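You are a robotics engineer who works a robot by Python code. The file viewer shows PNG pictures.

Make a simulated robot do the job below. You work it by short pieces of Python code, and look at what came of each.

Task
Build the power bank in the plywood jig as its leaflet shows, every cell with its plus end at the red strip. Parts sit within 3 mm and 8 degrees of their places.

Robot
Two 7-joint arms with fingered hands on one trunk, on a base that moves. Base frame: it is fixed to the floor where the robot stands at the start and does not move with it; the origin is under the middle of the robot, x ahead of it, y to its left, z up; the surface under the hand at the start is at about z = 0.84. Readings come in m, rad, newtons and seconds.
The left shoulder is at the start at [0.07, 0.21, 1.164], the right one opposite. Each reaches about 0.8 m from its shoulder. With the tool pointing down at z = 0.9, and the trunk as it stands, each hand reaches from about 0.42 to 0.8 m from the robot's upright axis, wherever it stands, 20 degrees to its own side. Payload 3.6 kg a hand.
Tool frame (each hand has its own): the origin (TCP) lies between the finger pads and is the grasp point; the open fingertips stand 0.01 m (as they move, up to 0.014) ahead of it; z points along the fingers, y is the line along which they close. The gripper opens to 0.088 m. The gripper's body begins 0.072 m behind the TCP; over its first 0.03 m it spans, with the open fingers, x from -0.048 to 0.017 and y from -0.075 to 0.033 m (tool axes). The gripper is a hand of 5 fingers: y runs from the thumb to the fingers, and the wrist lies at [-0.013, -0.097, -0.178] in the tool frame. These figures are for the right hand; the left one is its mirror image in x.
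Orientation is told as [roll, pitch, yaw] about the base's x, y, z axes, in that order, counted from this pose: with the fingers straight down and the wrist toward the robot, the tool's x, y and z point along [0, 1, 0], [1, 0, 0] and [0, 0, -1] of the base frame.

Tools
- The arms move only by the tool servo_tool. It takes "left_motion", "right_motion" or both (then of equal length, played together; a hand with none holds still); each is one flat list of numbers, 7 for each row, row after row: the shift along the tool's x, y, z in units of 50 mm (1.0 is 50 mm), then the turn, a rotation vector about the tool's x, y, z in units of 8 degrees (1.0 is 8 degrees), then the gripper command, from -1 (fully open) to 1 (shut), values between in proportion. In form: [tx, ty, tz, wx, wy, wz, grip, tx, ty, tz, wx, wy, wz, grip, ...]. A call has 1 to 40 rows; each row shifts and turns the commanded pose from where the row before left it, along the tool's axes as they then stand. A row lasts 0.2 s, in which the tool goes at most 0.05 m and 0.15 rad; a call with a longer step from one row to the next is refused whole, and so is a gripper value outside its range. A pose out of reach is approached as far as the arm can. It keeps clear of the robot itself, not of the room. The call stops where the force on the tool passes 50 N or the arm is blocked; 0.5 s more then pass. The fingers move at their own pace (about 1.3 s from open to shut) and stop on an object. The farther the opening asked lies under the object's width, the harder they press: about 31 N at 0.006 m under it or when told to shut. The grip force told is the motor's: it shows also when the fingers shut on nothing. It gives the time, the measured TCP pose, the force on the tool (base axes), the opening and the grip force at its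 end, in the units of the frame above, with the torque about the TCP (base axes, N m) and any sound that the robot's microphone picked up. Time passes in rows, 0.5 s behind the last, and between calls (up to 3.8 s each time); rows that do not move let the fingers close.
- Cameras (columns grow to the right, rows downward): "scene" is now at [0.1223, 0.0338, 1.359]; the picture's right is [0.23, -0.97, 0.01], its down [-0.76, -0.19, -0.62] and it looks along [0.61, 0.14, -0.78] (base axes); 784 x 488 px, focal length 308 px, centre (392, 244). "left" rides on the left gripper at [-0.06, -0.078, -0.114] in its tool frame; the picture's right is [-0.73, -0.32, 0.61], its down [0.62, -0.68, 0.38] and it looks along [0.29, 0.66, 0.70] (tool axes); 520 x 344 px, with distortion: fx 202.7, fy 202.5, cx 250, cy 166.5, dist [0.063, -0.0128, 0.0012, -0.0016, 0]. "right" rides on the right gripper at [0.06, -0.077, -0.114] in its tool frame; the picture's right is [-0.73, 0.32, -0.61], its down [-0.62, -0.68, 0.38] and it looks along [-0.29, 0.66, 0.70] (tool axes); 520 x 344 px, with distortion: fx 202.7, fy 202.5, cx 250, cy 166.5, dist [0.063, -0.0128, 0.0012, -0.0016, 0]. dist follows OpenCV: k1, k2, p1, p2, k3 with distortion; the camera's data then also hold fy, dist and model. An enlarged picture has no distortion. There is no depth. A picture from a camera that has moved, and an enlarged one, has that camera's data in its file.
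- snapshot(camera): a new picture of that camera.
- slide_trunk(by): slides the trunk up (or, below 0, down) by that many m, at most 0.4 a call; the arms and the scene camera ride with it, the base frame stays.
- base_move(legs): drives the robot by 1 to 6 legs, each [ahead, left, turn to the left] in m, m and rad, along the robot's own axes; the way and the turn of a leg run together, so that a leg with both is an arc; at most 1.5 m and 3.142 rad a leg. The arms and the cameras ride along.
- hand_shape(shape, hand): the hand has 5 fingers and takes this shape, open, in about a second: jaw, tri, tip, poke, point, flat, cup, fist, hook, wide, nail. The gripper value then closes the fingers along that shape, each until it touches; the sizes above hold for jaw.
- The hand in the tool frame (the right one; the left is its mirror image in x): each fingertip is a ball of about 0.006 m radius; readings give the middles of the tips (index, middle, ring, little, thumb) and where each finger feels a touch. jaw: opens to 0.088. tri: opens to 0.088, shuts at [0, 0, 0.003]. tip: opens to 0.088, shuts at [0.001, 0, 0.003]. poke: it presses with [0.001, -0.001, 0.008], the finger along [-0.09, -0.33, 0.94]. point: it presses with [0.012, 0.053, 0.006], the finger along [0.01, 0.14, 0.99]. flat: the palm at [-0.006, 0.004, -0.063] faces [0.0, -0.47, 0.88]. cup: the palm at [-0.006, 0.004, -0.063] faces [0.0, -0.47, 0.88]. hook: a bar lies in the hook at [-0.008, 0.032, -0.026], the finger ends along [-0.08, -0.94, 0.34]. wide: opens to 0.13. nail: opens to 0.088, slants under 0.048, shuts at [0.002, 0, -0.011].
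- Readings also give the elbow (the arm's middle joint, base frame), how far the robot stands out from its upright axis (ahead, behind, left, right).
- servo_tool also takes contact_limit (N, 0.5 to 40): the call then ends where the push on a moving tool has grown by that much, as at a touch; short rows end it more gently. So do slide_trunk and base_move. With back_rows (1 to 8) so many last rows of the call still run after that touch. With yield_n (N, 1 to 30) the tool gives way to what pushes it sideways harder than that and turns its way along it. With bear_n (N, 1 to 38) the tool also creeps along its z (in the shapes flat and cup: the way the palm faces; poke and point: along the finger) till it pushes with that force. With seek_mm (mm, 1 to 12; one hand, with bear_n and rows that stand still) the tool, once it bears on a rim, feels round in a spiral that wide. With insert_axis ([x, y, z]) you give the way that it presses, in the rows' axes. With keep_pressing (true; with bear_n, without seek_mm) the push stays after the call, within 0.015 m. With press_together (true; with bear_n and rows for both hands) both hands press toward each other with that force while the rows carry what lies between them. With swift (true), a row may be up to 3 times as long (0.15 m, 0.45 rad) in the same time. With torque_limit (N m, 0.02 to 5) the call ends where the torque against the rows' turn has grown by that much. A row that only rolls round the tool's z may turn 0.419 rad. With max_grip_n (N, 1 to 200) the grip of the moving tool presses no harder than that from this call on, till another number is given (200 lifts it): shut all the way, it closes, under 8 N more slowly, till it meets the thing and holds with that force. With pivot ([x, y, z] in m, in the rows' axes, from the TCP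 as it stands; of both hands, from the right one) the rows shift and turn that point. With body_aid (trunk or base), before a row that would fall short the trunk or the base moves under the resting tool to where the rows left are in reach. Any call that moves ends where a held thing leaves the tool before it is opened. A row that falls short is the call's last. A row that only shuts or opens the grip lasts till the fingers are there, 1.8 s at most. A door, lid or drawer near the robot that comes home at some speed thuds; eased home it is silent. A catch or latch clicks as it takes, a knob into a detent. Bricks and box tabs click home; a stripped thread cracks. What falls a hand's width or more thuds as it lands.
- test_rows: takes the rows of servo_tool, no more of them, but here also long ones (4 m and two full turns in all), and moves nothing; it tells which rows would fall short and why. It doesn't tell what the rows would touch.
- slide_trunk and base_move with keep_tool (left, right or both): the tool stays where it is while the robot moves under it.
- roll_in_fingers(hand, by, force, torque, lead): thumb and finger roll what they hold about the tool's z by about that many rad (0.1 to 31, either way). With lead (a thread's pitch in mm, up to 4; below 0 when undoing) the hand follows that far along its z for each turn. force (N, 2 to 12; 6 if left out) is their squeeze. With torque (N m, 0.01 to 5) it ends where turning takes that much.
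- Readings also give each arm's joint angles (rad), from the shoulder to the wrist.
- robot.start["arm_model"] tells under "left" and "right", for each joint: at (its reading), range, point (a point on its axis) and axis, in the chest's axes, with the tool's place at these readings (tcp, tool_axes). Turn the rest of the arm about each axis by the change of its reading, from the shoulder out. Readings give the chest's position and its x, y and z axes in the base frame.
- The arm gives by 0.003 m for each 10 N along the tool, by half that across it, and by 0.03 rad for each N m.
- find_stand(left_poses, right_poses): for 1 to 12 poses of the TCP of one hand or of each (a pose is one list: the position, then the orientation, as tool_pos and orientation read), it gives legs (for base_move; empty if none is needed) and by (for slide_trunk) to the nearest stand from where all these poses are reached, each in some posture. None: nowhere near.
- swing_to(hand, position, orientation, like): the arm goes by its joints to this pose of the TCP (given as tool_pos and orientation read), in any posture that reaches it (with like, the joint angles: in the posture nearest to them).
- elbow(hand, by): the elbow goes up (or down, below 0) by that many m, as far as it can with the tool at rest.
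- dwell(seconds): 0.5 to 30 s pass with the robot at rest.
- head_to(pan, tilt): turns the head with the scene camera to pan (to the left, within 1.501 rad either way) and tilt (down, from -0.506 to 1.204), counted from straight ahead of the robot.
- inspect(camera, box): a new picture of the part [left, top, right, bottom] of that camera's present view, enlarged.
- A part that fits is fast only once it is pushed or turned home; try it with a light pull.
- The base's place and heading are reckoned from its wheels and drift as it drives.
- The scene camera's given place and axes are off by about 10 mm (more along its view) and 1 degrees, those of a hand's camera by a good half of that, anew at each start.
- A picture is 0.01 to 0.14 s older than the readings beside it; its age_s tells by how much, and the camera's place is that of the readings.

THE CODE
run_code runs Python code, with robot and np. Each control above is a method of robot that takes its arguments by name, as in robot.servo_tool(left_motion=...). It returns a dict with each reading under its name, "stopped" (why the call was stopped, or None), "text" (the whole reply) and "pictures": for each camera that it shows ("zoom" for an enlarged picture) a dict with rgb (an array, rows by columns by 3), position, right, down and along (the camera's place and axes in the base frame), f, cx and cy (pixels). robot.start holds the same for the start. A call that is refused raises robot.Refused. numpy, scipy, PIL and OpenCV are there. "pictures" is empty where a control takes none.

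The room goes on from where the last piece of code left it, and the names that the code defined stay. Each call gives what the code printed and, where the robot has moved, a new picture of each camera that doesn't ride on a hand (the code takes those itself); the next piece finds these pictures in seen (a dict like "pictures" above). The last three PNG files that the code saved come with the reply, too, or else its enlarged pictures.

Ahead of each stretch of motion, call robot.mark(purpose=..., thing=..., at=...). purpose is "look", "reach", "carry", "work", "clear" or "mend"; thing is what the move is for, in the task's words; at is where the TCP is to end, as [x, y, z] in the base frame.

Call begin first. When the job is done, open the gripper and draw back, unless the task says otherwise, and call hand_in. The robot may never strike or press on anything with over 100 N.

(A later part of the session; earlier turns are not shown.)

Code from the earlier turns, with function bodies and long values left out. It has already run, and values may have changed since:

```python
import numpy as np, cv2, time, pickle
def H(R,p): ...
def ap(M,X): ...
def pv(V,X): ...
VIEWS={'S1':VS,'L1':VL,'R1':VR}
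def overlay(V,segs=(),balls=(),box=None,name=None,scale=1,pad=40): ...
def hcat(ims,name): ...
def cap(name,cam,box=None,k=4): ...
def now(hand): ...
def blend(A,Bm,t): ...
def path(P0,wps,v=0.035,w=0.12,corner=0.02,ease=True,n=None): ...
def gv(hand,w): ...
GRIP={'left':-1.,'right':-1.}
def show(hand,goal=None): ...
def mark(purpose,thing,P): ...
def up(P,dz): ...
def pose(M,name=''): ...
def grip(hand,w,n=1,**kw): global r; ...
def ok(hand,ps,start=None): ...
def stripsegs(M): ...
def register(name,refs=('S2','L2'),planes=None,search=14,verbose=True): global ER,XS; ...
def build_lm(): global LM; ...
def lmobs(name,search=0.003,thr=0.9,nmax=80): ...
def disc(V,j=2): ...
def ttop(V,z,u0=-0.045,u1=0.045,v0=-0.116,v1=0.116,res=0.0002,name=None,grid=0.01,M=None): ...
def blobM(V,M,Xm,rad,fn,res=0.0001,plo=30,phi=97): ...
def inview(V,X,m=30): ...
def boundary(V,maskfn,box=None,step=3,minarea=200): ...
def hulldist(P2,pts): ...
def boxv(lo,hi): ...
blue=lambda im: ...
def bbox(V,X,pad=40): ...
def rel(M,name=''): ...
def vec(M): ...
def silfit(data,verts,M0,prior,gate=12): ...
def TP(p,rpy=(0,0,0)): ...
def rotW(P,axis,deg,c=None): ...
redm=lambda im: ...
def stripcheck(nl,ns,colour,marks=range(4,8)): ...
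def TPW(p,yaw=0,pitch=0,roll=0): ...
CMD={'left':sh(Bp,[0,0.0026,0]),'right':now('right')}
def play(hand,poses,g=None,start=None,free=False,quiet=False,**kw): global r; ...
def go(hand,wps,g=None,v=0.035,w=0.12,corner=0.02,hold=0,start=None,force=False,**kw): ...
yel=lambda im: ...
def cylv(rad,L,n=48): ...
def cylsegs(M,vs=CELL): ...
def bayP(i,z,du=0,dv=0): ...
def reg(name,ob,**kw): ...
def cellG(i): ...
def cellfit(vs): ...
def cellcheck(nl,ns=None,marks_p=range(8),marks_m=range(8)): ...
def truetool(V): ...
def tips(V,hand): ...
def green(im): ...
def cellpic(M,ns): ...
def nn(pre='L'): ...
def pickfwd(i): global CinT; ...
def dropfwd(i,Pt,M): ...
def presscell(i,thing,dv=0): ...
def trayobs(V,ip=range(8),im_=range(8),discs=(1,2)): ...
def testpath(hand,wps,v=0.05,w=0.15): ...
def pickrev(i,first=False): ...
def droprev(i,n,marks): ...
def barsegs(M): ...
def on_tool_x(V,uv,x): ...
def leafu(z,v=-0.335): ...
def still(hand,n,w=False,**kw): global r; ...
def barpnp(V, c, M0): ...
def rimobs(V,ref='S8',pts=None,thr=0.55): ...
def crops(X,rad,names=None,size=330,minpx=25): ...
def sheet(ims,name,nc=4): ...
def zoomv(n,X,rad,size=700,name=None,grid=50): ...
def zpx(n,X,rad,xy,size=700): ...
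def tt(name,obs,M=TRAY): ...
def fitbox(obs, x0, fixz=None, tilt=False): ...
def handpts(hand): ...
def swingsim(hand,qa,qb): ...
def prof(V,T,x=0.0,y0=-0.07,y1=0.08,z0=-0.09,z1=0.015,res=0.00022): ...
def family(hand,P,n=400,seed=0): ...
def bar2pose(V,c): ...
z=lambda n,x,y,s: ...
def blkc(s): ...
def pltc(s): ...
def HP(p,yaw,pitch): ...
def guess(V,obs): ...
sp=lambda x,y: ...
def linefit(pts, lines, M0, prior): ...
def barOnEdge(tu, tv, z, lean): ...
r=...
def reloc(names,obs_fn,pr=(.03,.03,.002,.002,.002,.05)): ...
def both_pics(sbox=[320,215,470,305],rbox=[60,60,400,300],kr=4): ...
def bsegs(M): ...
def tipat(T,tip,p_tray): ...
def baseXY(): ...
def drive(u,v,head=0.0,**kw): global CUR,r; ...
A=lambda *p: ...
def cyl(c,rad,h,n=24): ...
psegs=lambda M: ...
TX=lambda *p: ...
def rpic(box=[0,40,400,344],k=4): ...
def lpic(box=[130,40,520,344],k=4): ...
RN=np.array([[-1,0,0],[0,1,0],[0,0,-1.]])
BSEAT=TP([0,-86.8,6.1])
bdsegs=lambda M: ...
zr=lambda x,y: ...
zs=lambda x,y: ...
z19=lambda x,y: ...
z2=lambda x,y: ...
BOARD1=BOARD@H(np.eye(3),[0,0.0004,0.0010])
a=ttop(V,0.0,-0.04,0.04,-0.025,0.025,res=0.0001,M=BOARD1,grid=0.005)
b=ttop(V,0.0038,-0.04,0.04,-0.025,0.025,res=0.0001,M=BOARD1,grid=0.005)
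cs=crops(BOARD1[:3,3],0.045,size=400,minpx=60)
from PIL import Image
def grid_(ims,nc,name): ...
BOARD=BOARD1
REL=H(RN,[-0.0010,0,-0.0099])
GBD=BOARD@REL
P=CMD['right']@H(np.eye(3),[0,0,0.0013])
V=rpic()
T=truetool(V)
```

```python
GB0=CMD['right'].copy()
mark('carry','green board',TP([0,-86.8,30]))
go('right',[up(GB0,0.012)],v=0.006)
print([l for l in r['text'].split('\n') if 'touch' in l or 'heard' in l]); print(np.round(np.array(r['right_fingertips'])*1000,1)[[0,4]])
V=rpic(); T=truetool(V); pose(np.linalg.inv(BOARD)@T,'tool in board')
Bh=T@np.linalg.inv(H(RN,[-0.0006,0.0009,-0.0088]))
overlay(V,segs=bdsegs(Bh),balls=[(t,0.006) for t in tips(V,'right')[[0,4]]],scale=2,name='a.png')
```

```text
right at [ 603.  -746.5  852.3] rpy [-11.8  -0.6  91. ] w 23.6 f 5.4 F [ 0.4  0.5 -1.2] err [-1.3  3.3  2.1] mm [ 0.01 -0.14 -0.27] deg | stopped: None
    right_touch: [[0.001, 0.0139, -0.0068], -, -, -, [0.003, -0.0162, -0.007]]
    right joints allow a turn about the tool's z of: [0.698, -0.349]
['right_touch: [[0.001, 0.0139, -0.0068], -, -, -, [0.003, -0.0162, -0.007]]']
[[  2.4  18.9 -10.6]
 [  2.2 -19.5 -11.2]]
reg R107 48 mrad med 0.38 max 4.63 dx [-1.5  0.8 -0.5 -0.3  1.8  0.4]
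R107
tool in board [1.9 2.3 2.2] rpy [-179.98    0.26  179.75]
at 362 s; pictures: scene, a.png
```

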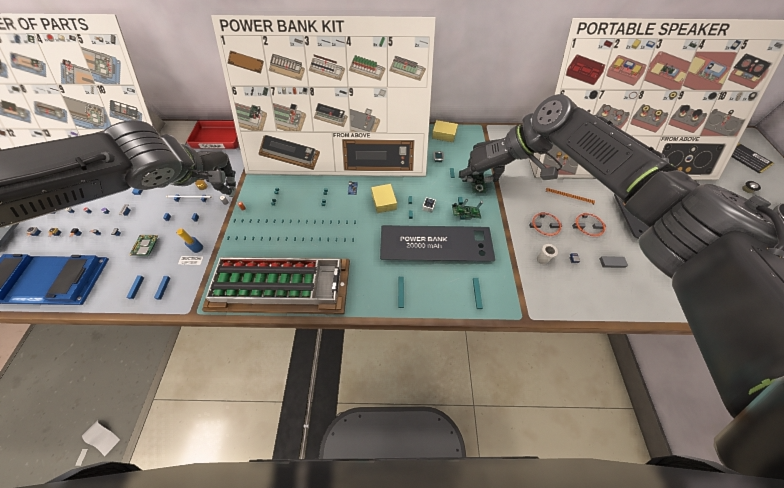

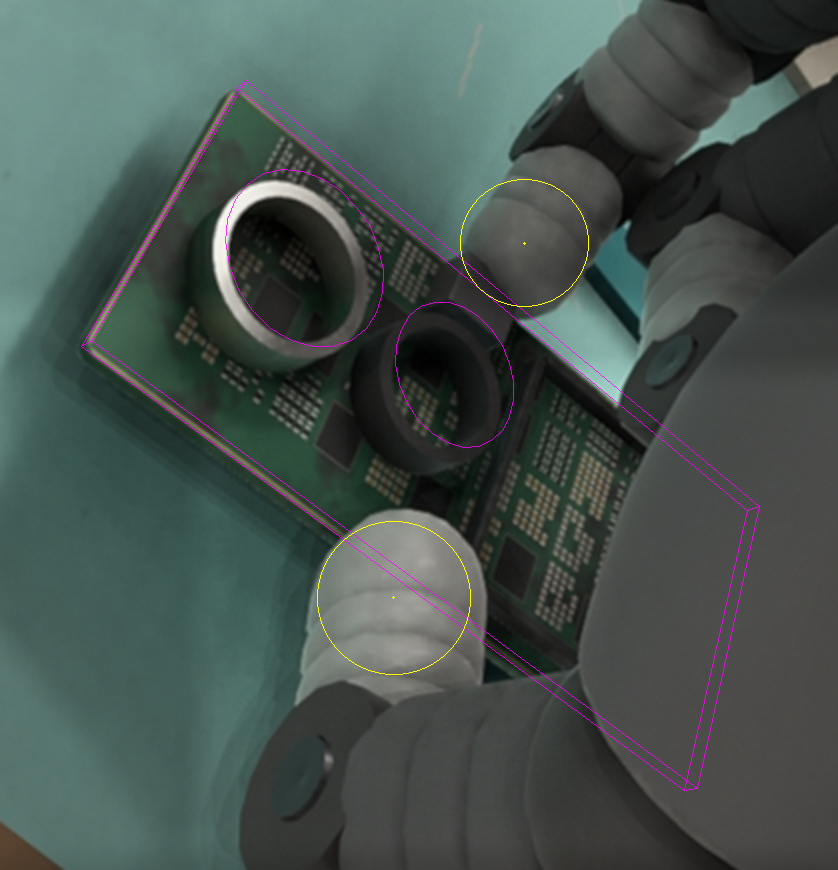

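```python
V0=V
r=robot.dwell(seconds=1.0); show('right'); print(np.round(np.array(r['right_fingertips'])*1000,1)[[0,4]])
V=rpic(); T=truetool(V)
Bh=T@np.linalg.inv(H(RN,[-0.0006,0.0009,-0.0088]))
overlay(V,segs=bdsegs(Bh),balls=[(t,0.006) for t in tips(V,'right')[[0,4]]],scale=2,name='a.png')
p=pv(VIEWS['S57'],BOARD[:3,3]); print(p)
S=cap('S59','scene',[int(p[0]-45),int(p[1]-30),int(p[0]+45),int(p[1]+30)],6); Image.fromarray(S['img']).resize((1080,720),Image.BICUBIC).save('b.png')
```

```text
right at [ 603.  -746.5  852.5] rpy [-11.8  -0.6  91. ] w 23.6 f 4.5 F [-0.4  0.4 -0.1] | stopped: None
    right_touch: [[0.0014, 0.014, -0.0062], -, -, -, [0.0029, -0.0162, -0.0071]]
[[  2.4  18.9 -10.6]
 [  2.2 -19.5 -11.2]]
reg R108 53 mrad med 0.46 max 4.88 dx [-1.1  0.9 -0.5 -0.1  2.2 -0. ]
R108
[1910.1904  732.3987]
at 363 s; pictures: scene, a.png, b.png
```

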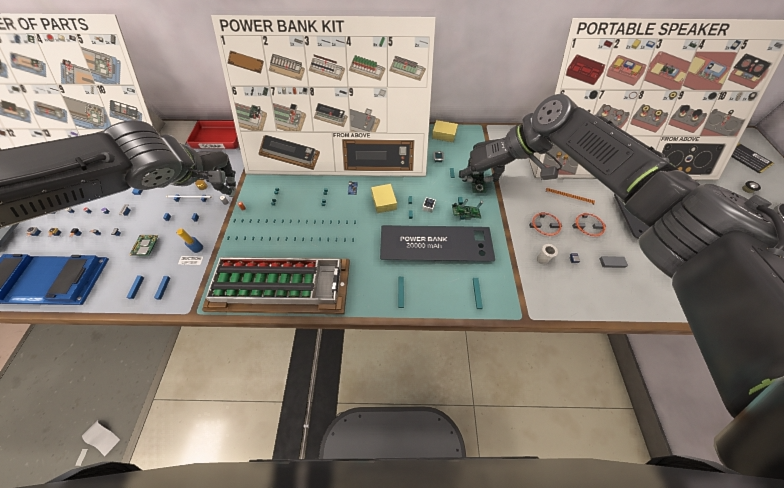

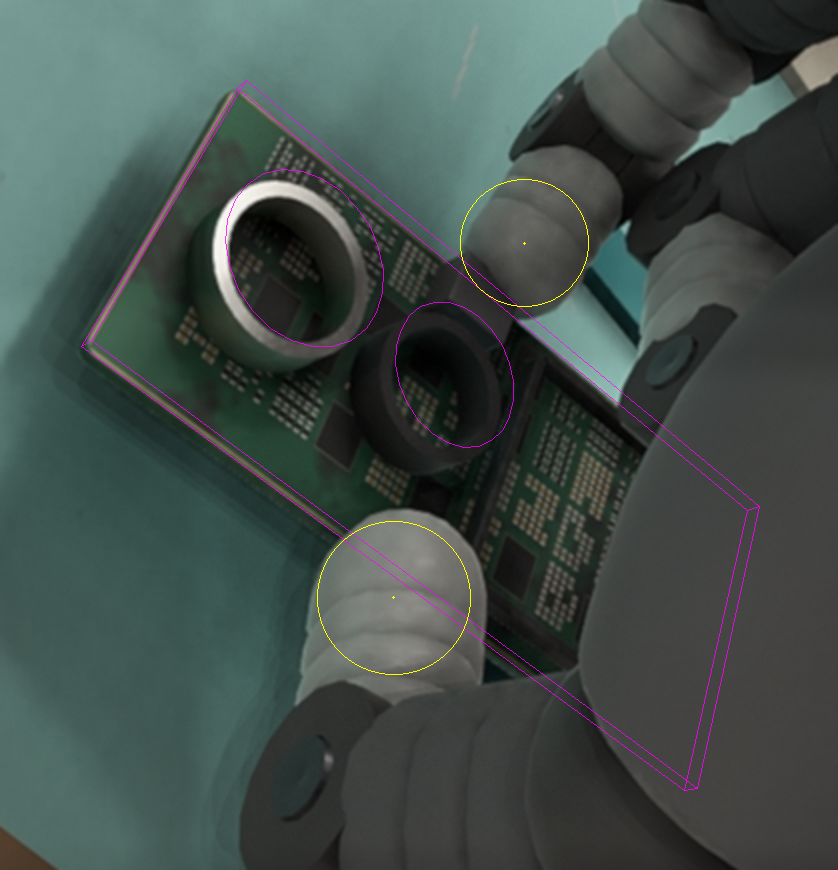

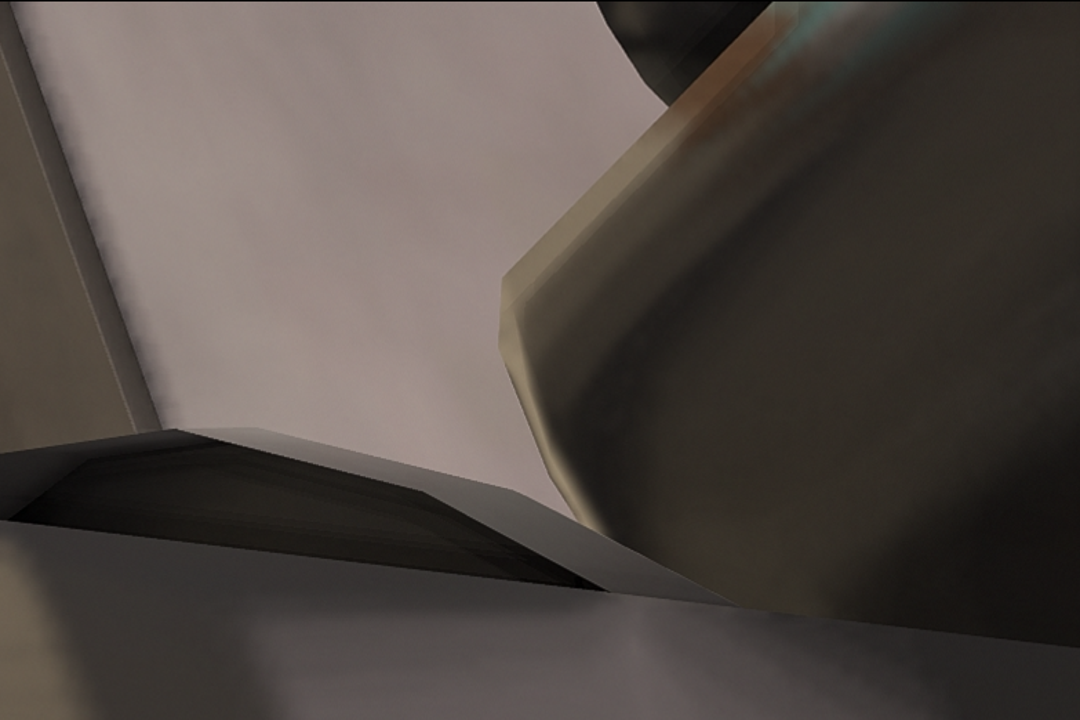

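```python
REL=H(RN,[-0.0006,0.0016,-0.0080])
CMD['right']=blend(truetool(V),now('right'),0.0)
HOV=TP([0,-86.8,40])@REL
P0=CMD['right']
W1=up(P0,0.05); W1=blend(W1,H(HOV[:3,:3],W1[:3,3]),0.3)
W2=H(HOV[:3,:3],[0.54,-0.68,0.916]); W2=blend(H(P0[:3,:3],W2[:3,3]),W2,0.6)
W3=H(HOV[:3,:3],[0.38,-0.48,0.908])
wps=[W1,W2,W3,HOV]
pose(HOV,'hov')
ps=path(P0,wps,0.022,0.08,0.03); print(len(ps))
print(np.round([p[:3,3] for p in ps],3))
print(testpath('right',wps))
```

```text
hov [ 347.7 -437.4  882.7] rpy [180.     0.   179.85]
23
[[ 0.605 -0.747  0.864]
 [ 0.604 -0.747  0.885]
 [ 0.596 -0.739  0.901]
 [ 0.582 -0.724  0.907]
 [ 0.568 -0.709  0.91 ]
 [ 0.554 -0.694  0.913]
 [ 0.54  -0.679  0.915]
 [ 0.526 -0.663  0.915]
 [ 0.513 -0.646  0.915]
 [ 0.5   -0.63   0.914]
 [ 0.487 -0.614  0.913]
 [ 0.474 -0.597  0.913]
 [ 0.461 -0.581  0.912]
 [ 0.448 -0.565  0.911]
 [ 0.435 -0.548  0.911]
 [ 0.421 -0.532  0.91 ]
 [ 0.408 -0.515  0.909]
 [ 0.395 -0.499  0.909]
 [ 0.382 -0.483  0.906]
 [ 0.37  -0.467  0.9  ]
 [ 0.359 -0.452  0.891]
 [ 0.351 -0.442  0.885]
 [ 0.348 -0.437  0.883]]
10 every row is in reach
True
at 363 s; pictures: scene
```

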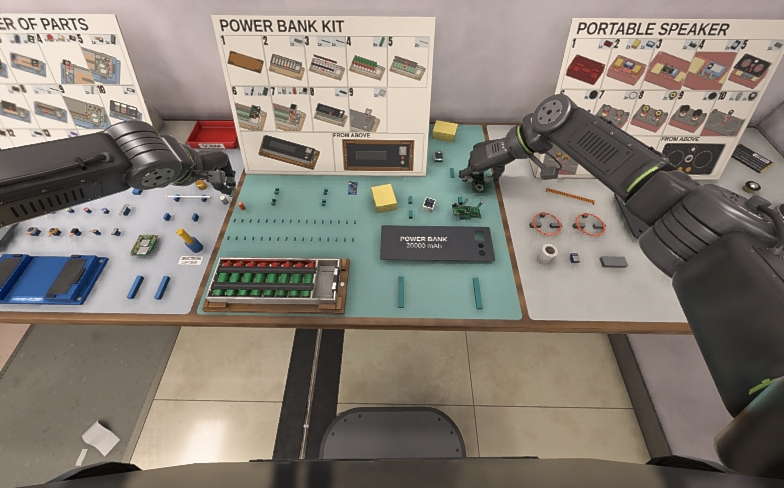

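```python
go('right',wps,v=0.017,w=0.06,corner=0.03)
print(np.round(np.array(r['right_fingertips'])*1000,1)[[0,4]])
V=rpic(); T=truetool(V); rel(T,'tool')
Bh=T@np.linalg.inv(REL); rel(Bh,'board')
overlay(V,segs=bdsegs(Bh)+bdsegs(BSEAT)[:1],scale=2,name='a.png')
S=cap('S60','scene',[280,225,400,320],6); reg('S60',lmobs('S60')+trayobs(S,(),(),(1,2)))
overlay(S,segs=bdsegs(Bh),scale=2,name='b.png',pad=100)
```

```text
right at [ 344.7 -438.4  884. ] rpy [ 0.4 -0.2 90.1] w 23.6 f 5.5 F [-0.5  0.2  0.1] err [-3.  -0.9  1.3] mm [0.23 0.36 0.25] deg | stopped: None
    right_touch: [[0.0014, 0.0145, -0.0068], -, -, -, [0.004, -0.0158, -0.0059]]
    right joints allow a turn about the tool's z of: [2.094, -1.745]
[[  2.3  16.7 -11. ]
 [  2.2 -19.5 -11.2]]
reg R109 3 mrad med 0.10 max 2.75 dx [-1.4  1.4 -0.8 -1.6 -1.5  0.3]
R109
tool in tray [ -2.2 -88.1  32.2] rpy [ 179.91   -0.4  -179.7 ]
board in tray [ -1.5 -89.8  40.2] rpy [0.09 0.4  0.3 ]
reg S60 no landmarks
at 370 s; pictures: scene, a.png, b.png
```

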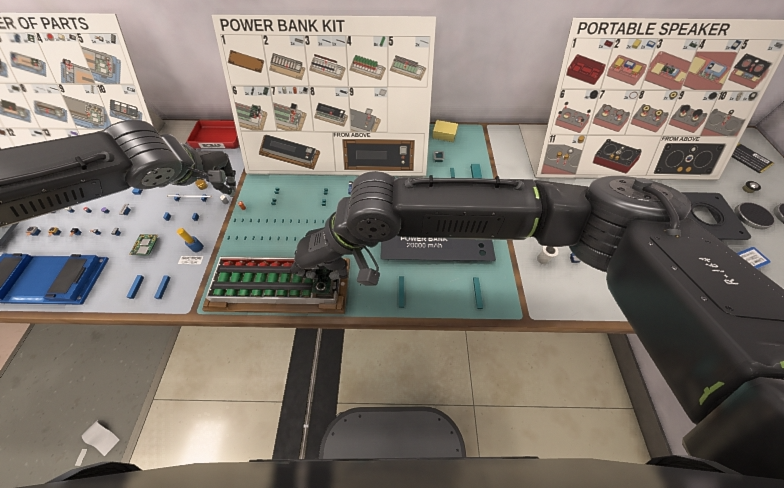

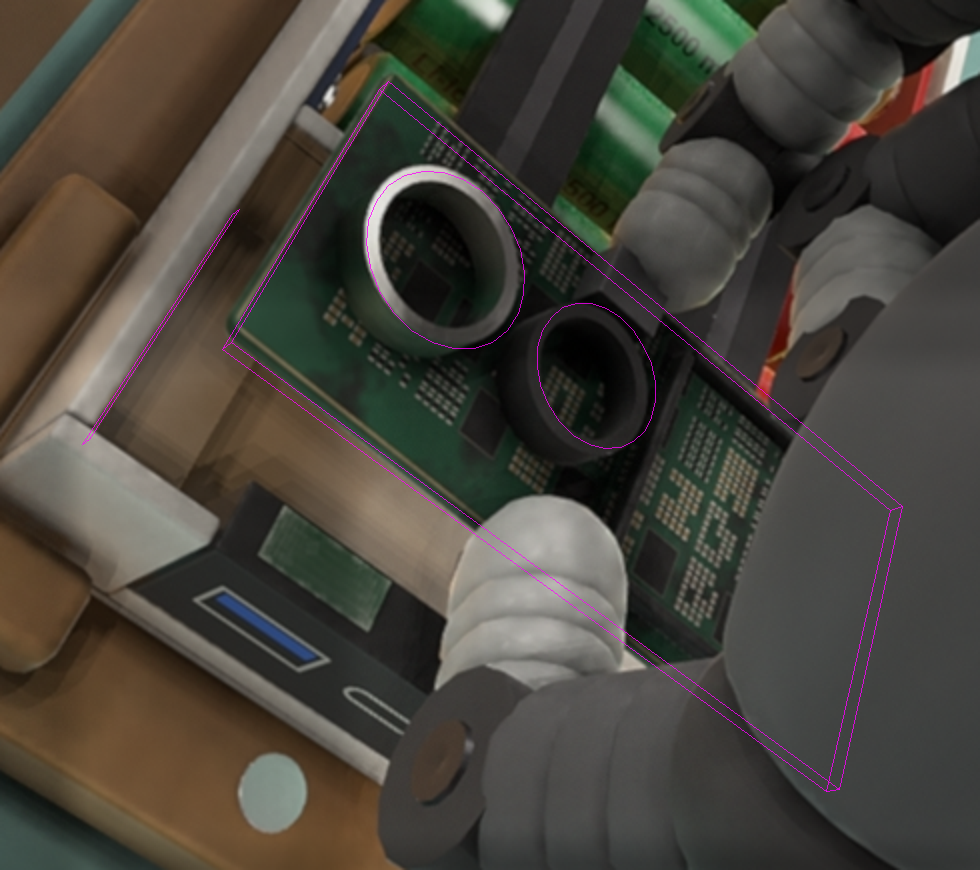

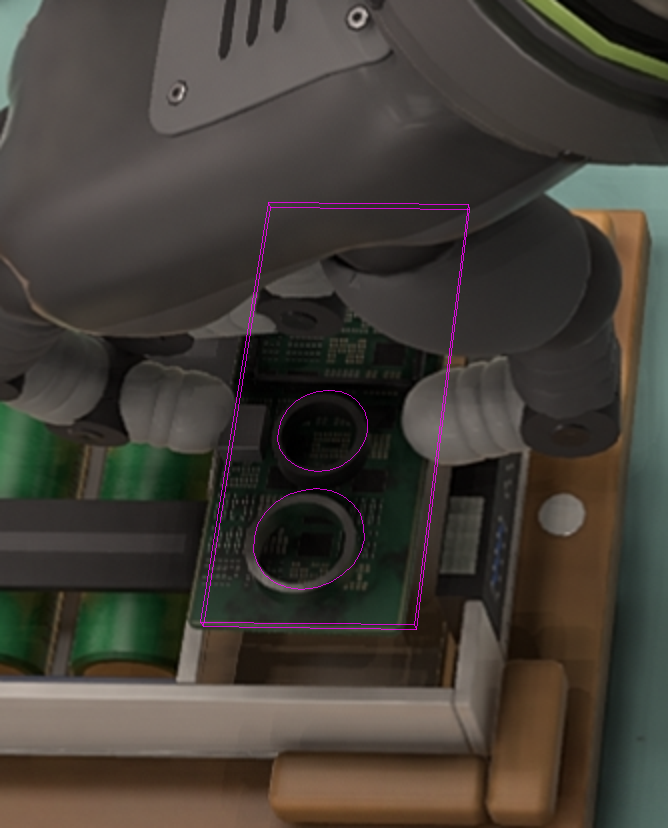

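```python
VR=V
S=cap('S61','scene',[190,170,520,335],6); reg('S61',lmobs('S61')+trayobs(S,(),(),(1,2)))
VIEWS['S60']['dx']=VIEWS['S61']['dx'].copy()
def traysegs():
    L=lambda *ps:np.array([TX(*p) for p in ps])
    return [L((-39.7,-110.6,22.4),(-39.7,0,22.4)),L((-37.6,-108.5,22.4),(-37.6,0,22.4)),L((39.7,-110.6,22.4),(39.7,0,22.4)),L((37.6,-108.5,22.4),(37.6,0,22.4)),
     L((-37.6,-68.4,22.4),(37.6,-68.4,22.4)),L((-37.6,-71.2,22.4),(37.6,-71.2,22.4)),L((-39.7,-110.6,22.4),(39.7,-110.6,22.4)),L((-23,-103.9,22.2),(23,-103.9,22.2)),L((-34,-102.3,7.8),(34,-102.3,7.8))]
overlay(VR,segs=traysegs()+bdsegs(Bh),box=[250,250,900,850],scale=2,name='a.png')
overlay(VIEWS['S60'],segs=traysegs()+bdsegs(Bh),box=[120,230,460,500],scale=3.5,name='b.png')
```

```text
reg S61 13 mrad med 0.38 max 0.98 dx [ 0.3 -0.2  0.2 -0.9  0.6 -0.6]
at 370 s; pictures: a.png, b.png
```

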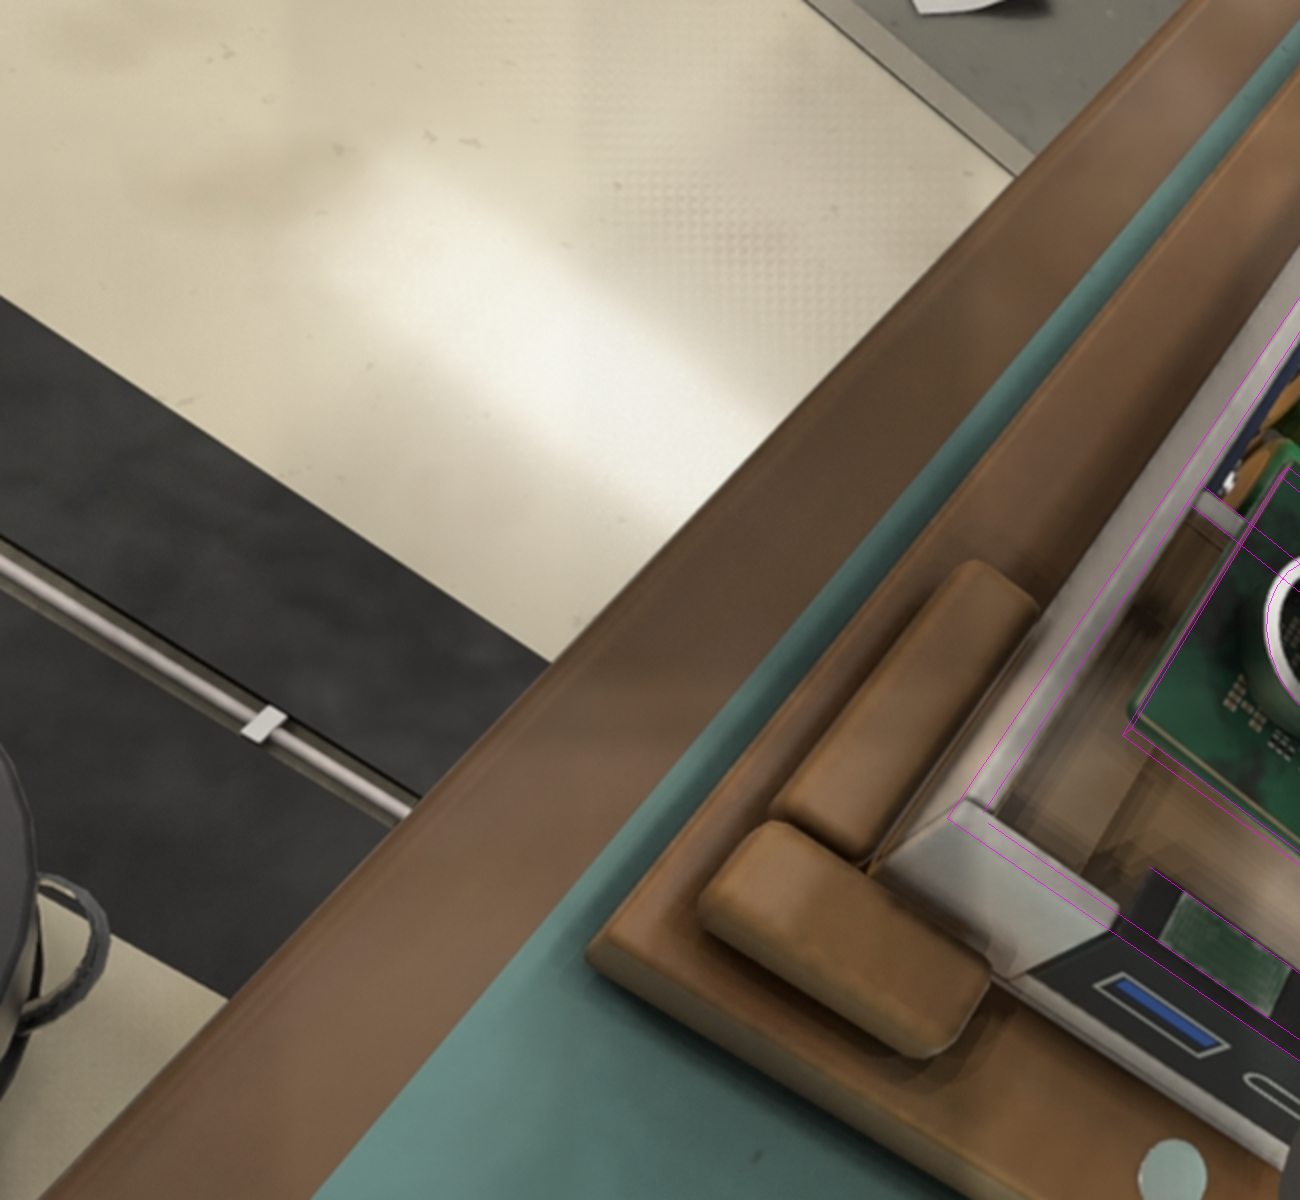

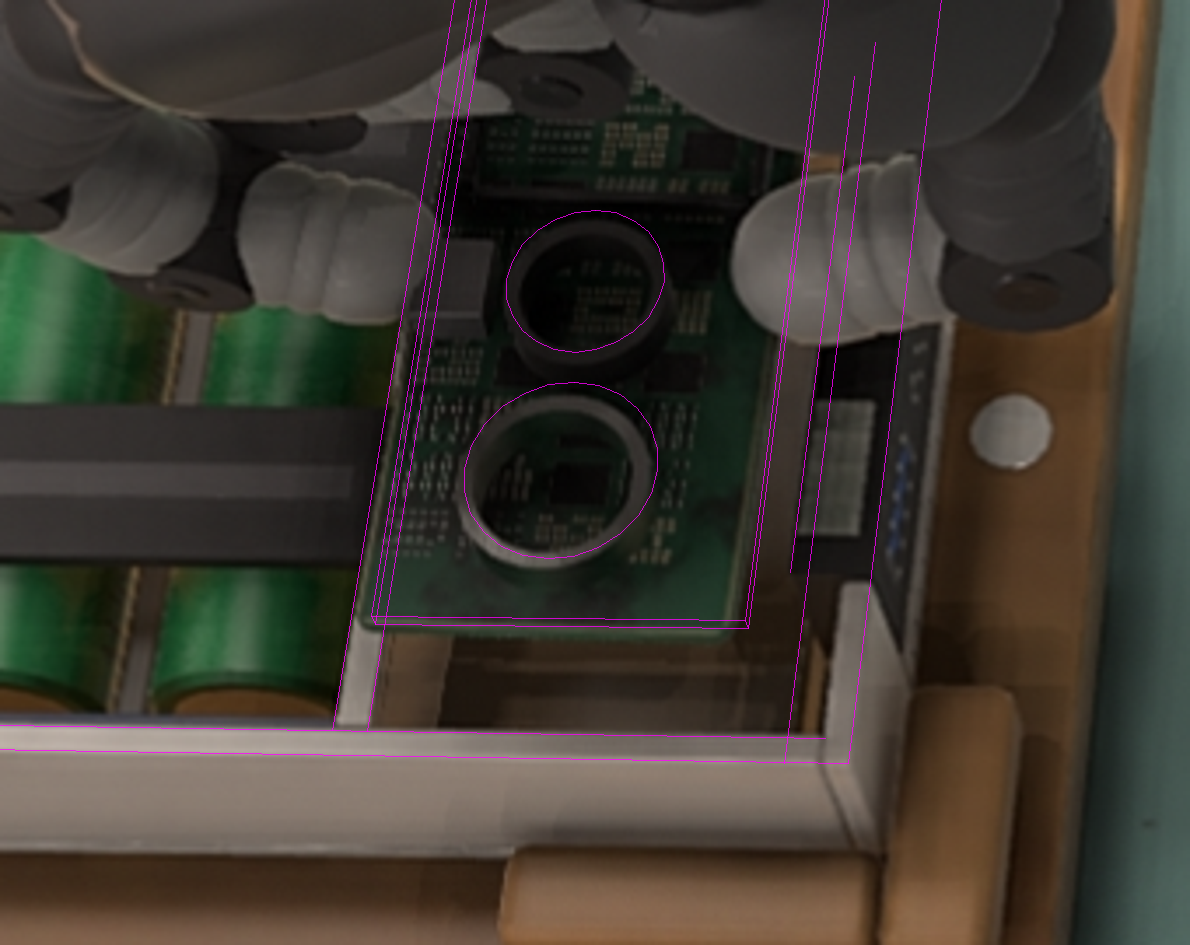

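```python
Vz=cap('R109z','right',[180,95,330,225],6); Vz['dx']=VR['dx'].copy()
print(Vz['img'].shape)
overlay(Vz,segs=[bdsegs(Bh)[0]],box=[0,0,900,780],scale=1.6,name='a.png')
im=np.clip((VIEWS['S60']['img']/255.)**0.6*255,0,255).astype(np.uint8)
Image.fromarray(im).crop([200,240,380,430]).resize((1080,1140),Image.BICUBIC).save('b.png')
```

```text
(780, 900, 3)
at 370 s; pictures: a.png, b.png
```

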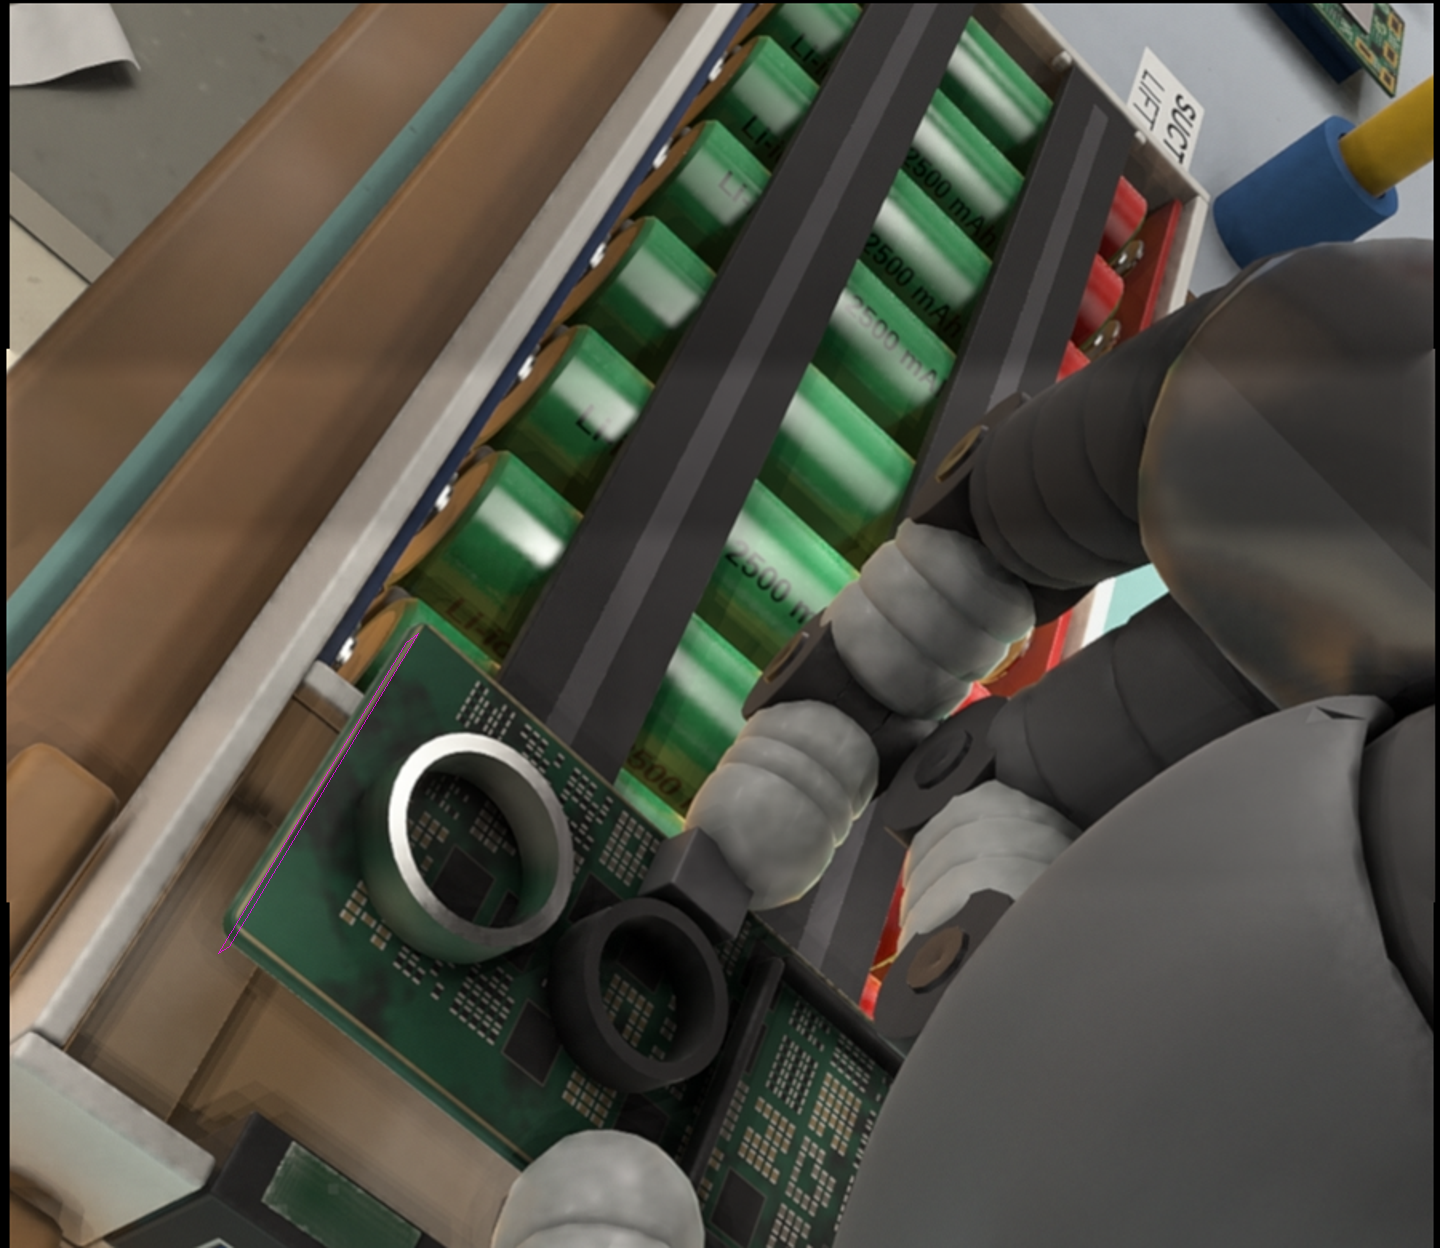

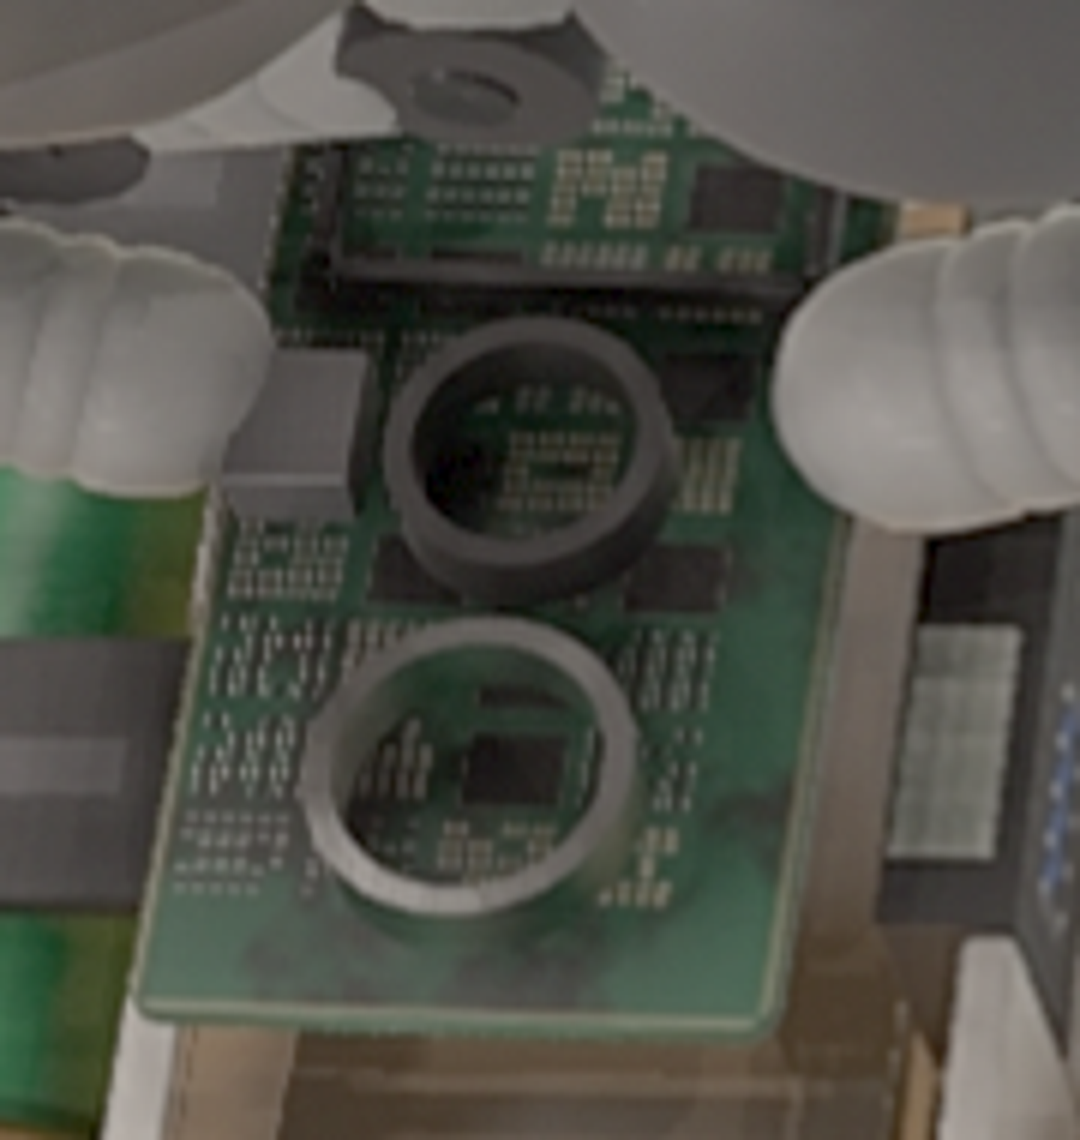

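```python
fa=lambda x,y:np.array([(x+.5)/1.6-.5,(y+.5)/1.6-.5]); fb=lambda x,y:np.array([200+(x+.5)/6-.5,240+(y+.5)/6-.5])
S=VIEWS['S60']
F={}
for nm,a,b in [('FL',(424,624),(139,1004)),('FR',(233,922),(766,1023)),('silver',(480,842),(471,766)),('black',(655,988),(527,441)),('chip1',(536,1039),(677,577)),('indFR',(643,889),(348,476)),('indFL',(697,826),(222,473)),('chip2',(744,1209),(736,198)),('sockFL',(778,958),(335,268))]:
    F[nm]=tt(nm,[(Vz,fa(*a)),(S,fb(*b))])
```

```text
FL [-35.3 -74.3  40.5] res [1.7 0.7]
FR [ -35.7 -103.3   40.3] res [1.5 0.5]
silver [-24.7 -88.8  43.6] res [0.6 0.2]
black [ -7.9 -89.1  43.3] res [0.5 0.2]
chip1 [-13.2 -96.2  39.9] res [0.7 0.3]
indFR [ -9.6 -80.2  40.6] res [7.1 3. ]
indFL [ -9.9 -75.   43.6] res [0.5 0.2]
chip2 [  7.5 -96.3  38.9] res [2.4 0.9]
sockFL [  1.9 -78.2  41.4] res [0.1 0. ]
at 370 s; pictures: none, as the robot has not moved
```

```python
BH=TP([-2.0,-89.1,39.5],(0.3,1.5,-0.8))
T=truetool(VR); REL=np.linalg.inv(BH)@T; pose(REL,'REL')
CMD['right']=T.copy()
G=TP([0,-86.7,28.0])@REL; rel(G,'goal tool')
go('right',[up(G,0.004),G],v=0.005,w=0.03,corner=0.002,contact_limit=3)
print(np.round(np.array(r['right_fingertips'])*1000,1)[[0,4]])
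def bdlook(n):
    global VR,Vz,S
    VR=rpic(); Vz=cap('Rz%d'%n,'right',[180,115,330,245],6); Vz['dx']=VR['dx'].copy()
    S=cap('S%d'%n,'scene',[190,170,520,335],6); reg('S%d'%n,lmobs('S%d'%n)+trayobs(S,(),(),(1,2)))
    S2=cap('S%dz'%n,'scene',[280,225,400,320],6); S2['dx']=S['dx'].copy(); S=S2
    T=truetool(VR); rel(T,'tool'); return T
T=bdlook(62); Bh=T@np.linalg.inv(REL); rel(Bh,'board')
def bdsegs(M):
    L=lambda *ps:ap(M,np.array(ps)/1000)
    return [L((33.4,14.5,0),(-33.4,14.5,0),(-33.4,-14.5,0),(33.4,-14.5,0),(33.4,14.5,0))]+[ap(M,c) for c in (cyl([-0.0227,0.0,0.0035],0.00765,0)[0],cyl([-0.0060,0.0,0.0036],0.00635,0)[0])]
overlay(Vz,segs=traysegs()+bdsegs(Bh),box=[0,200,700,780],scale=2,name='a.png')
overlay(S,segs=traysegs()+bdsegs(Bh),box=[160,250,420,490],scale=4.5,name='b.png')
```

```text
REL [-0.   0.9 -7.3] rpy [-179.76    1.09 -178.9 ]
goal tool in tray [ -0.  -85.8  20.7] rpy [-179.76    1.09 -178.9 ]
right at [ 348.4 -435.3  871.9] rpy [-1.2  0.3 90.8] w 23.6 f 4.8 F [-0.6 -0.3 -0.8] err [0.1 2.7 0.6] mm [-0.05 -0.09 -0.16] deg | stopped: None
    right_touch: [[-0.0002, 0.0143, -0.007], -, -, -, [0.0046, -0.0164, -0.0062]]
    right joints allow a turn about the tool's z of: [1.047, -1.745]
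[[  2.3  16.7 -11. ]
 [  2.2 -19.5 -11.2]]
reg R110 4 mrad med 0.09 max 2.42 dx [-0.1  1.2 -0.8 -0.7 -0.  -0.3]
R110
reg S62 13 mrad med 0.35 max 0.88 dx [ 0.2 -0.1  0.1 -0.8  0.7 -0.8]
tool in tray [  0.9 -86.   21.8] rpy [-179.65    1.17 -179.1 ]
board in tray [  0.9 -86.9  29.1] rpy [-0.12 -0.08 -0.21]
at 372 s; pictures: scene, a.png, b.png
```

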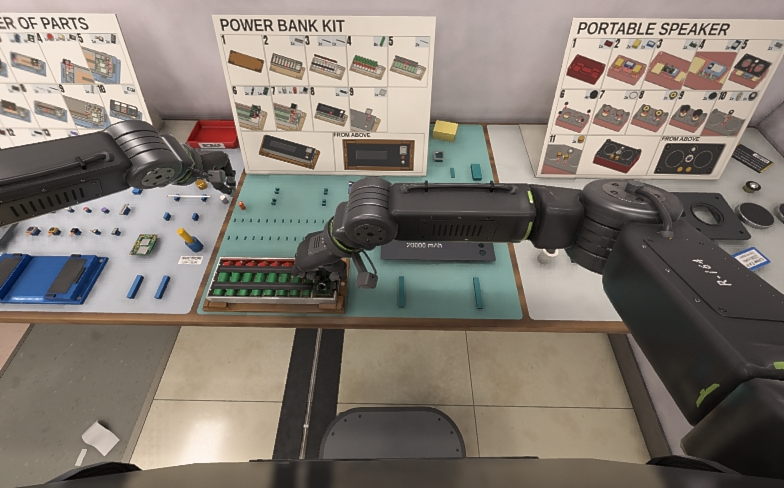

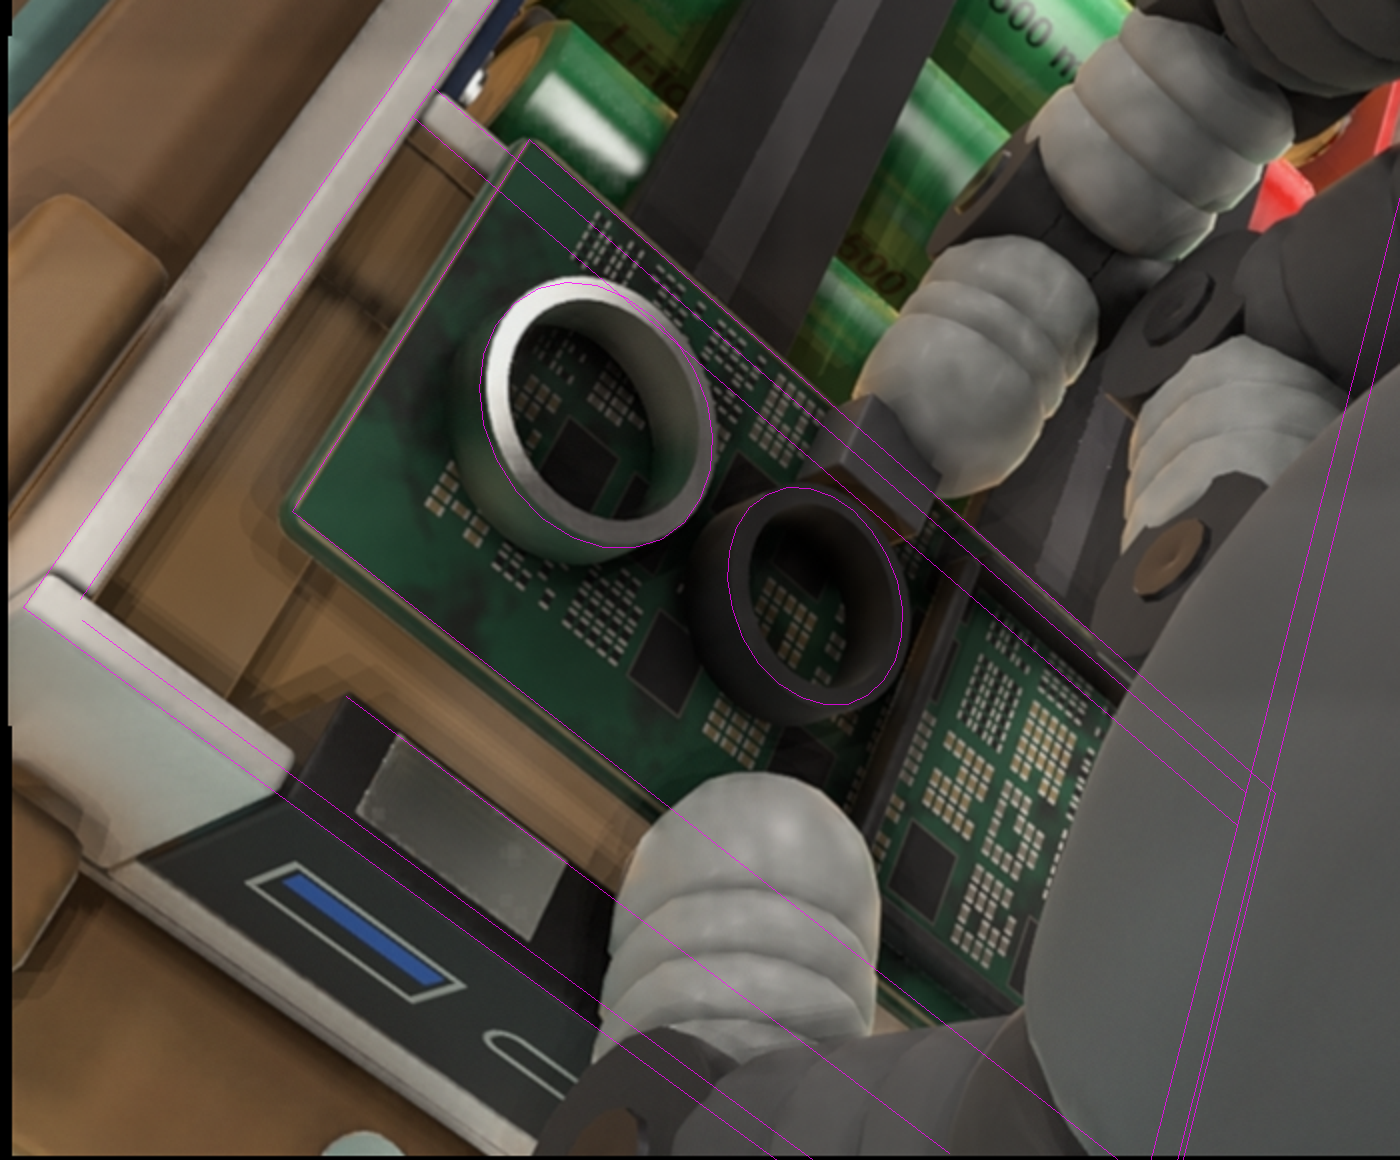

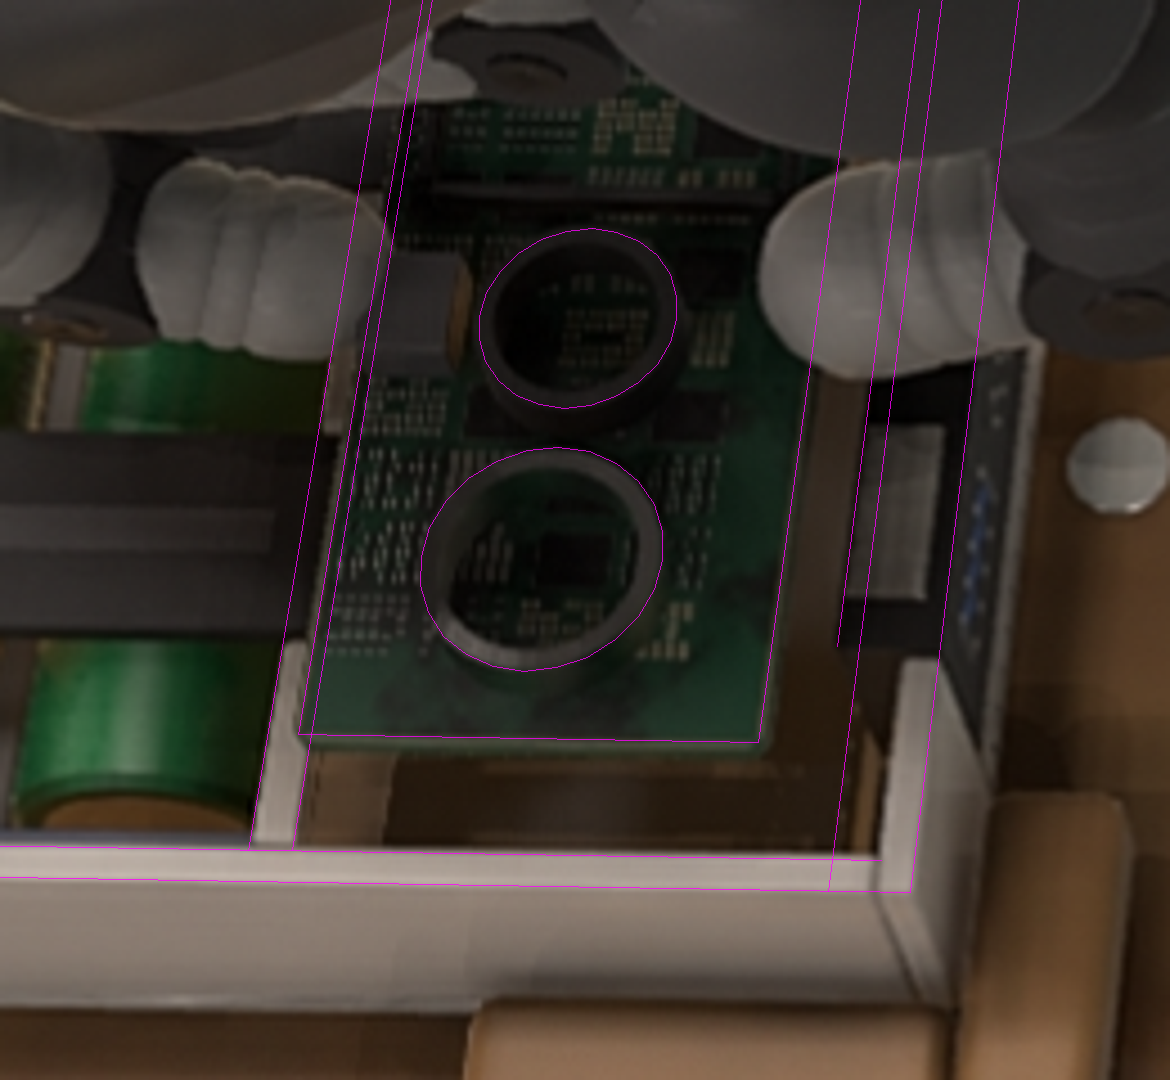

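```python
CMD['right']=T.copy()
G=TP([0.1,-86.8,26.2])@REL
go('right',[G],v=0.0015,w=0.03,contact_limit=2.5)
print(np.round(np.array(r['right_fingertips'])*1000,1)[[0,4]])
T=bdlook(63); Bh=T@np.linalg.inv(REL); rel(Bh,'board')
overlay(Vz,segs=traysegs()+bdsegs(Bh),box=[0,200,700,780],scale=1.6,name='a.png')
overlay(S,segs=traysegs()+bdsegs(Bh),box=[160,250,420,490],scale=4,name='b.png')
```

```text
right at [ 347.5 -436.8  868.8] rpy [-1.2  0.3 90.8] w 23.6 f 5.6 F [-0.  -0.3  0. ] err [-0.9  1.3 -0.7] mm [-0.05 -0.09 -0.16] deg | stopped: None
    right_touch: [[0.0015, 0.0144, -0.0073], -, -, -, [0.004, -0.0158, -0.0057]]
    right joints allow a turn about the tool's z of: [1.047, -1.745]
[[  2.3  16.7 -11. ]
 [  2.2 -19.5 -11.2]]
reg R111 7 mrad med 1.80 max 2.67 dx [-0.3  1.4 -1.5  0.1  1.4  0.2]
R111
reg S63 13 mrad med 0.23 max 0.92 dx [ 0.2 -0.1  0.2 -0.7  0.6 -0.8]
tool in tray [  0.4 -85.2  18.5] rpy [-179.67    1.21 -179.14]
board in tray [  0.4 -86.1  25.8] rpy [-0.09 -0.12 -0.24]
at 373 s; pictures: scene, a.png, b.png
```

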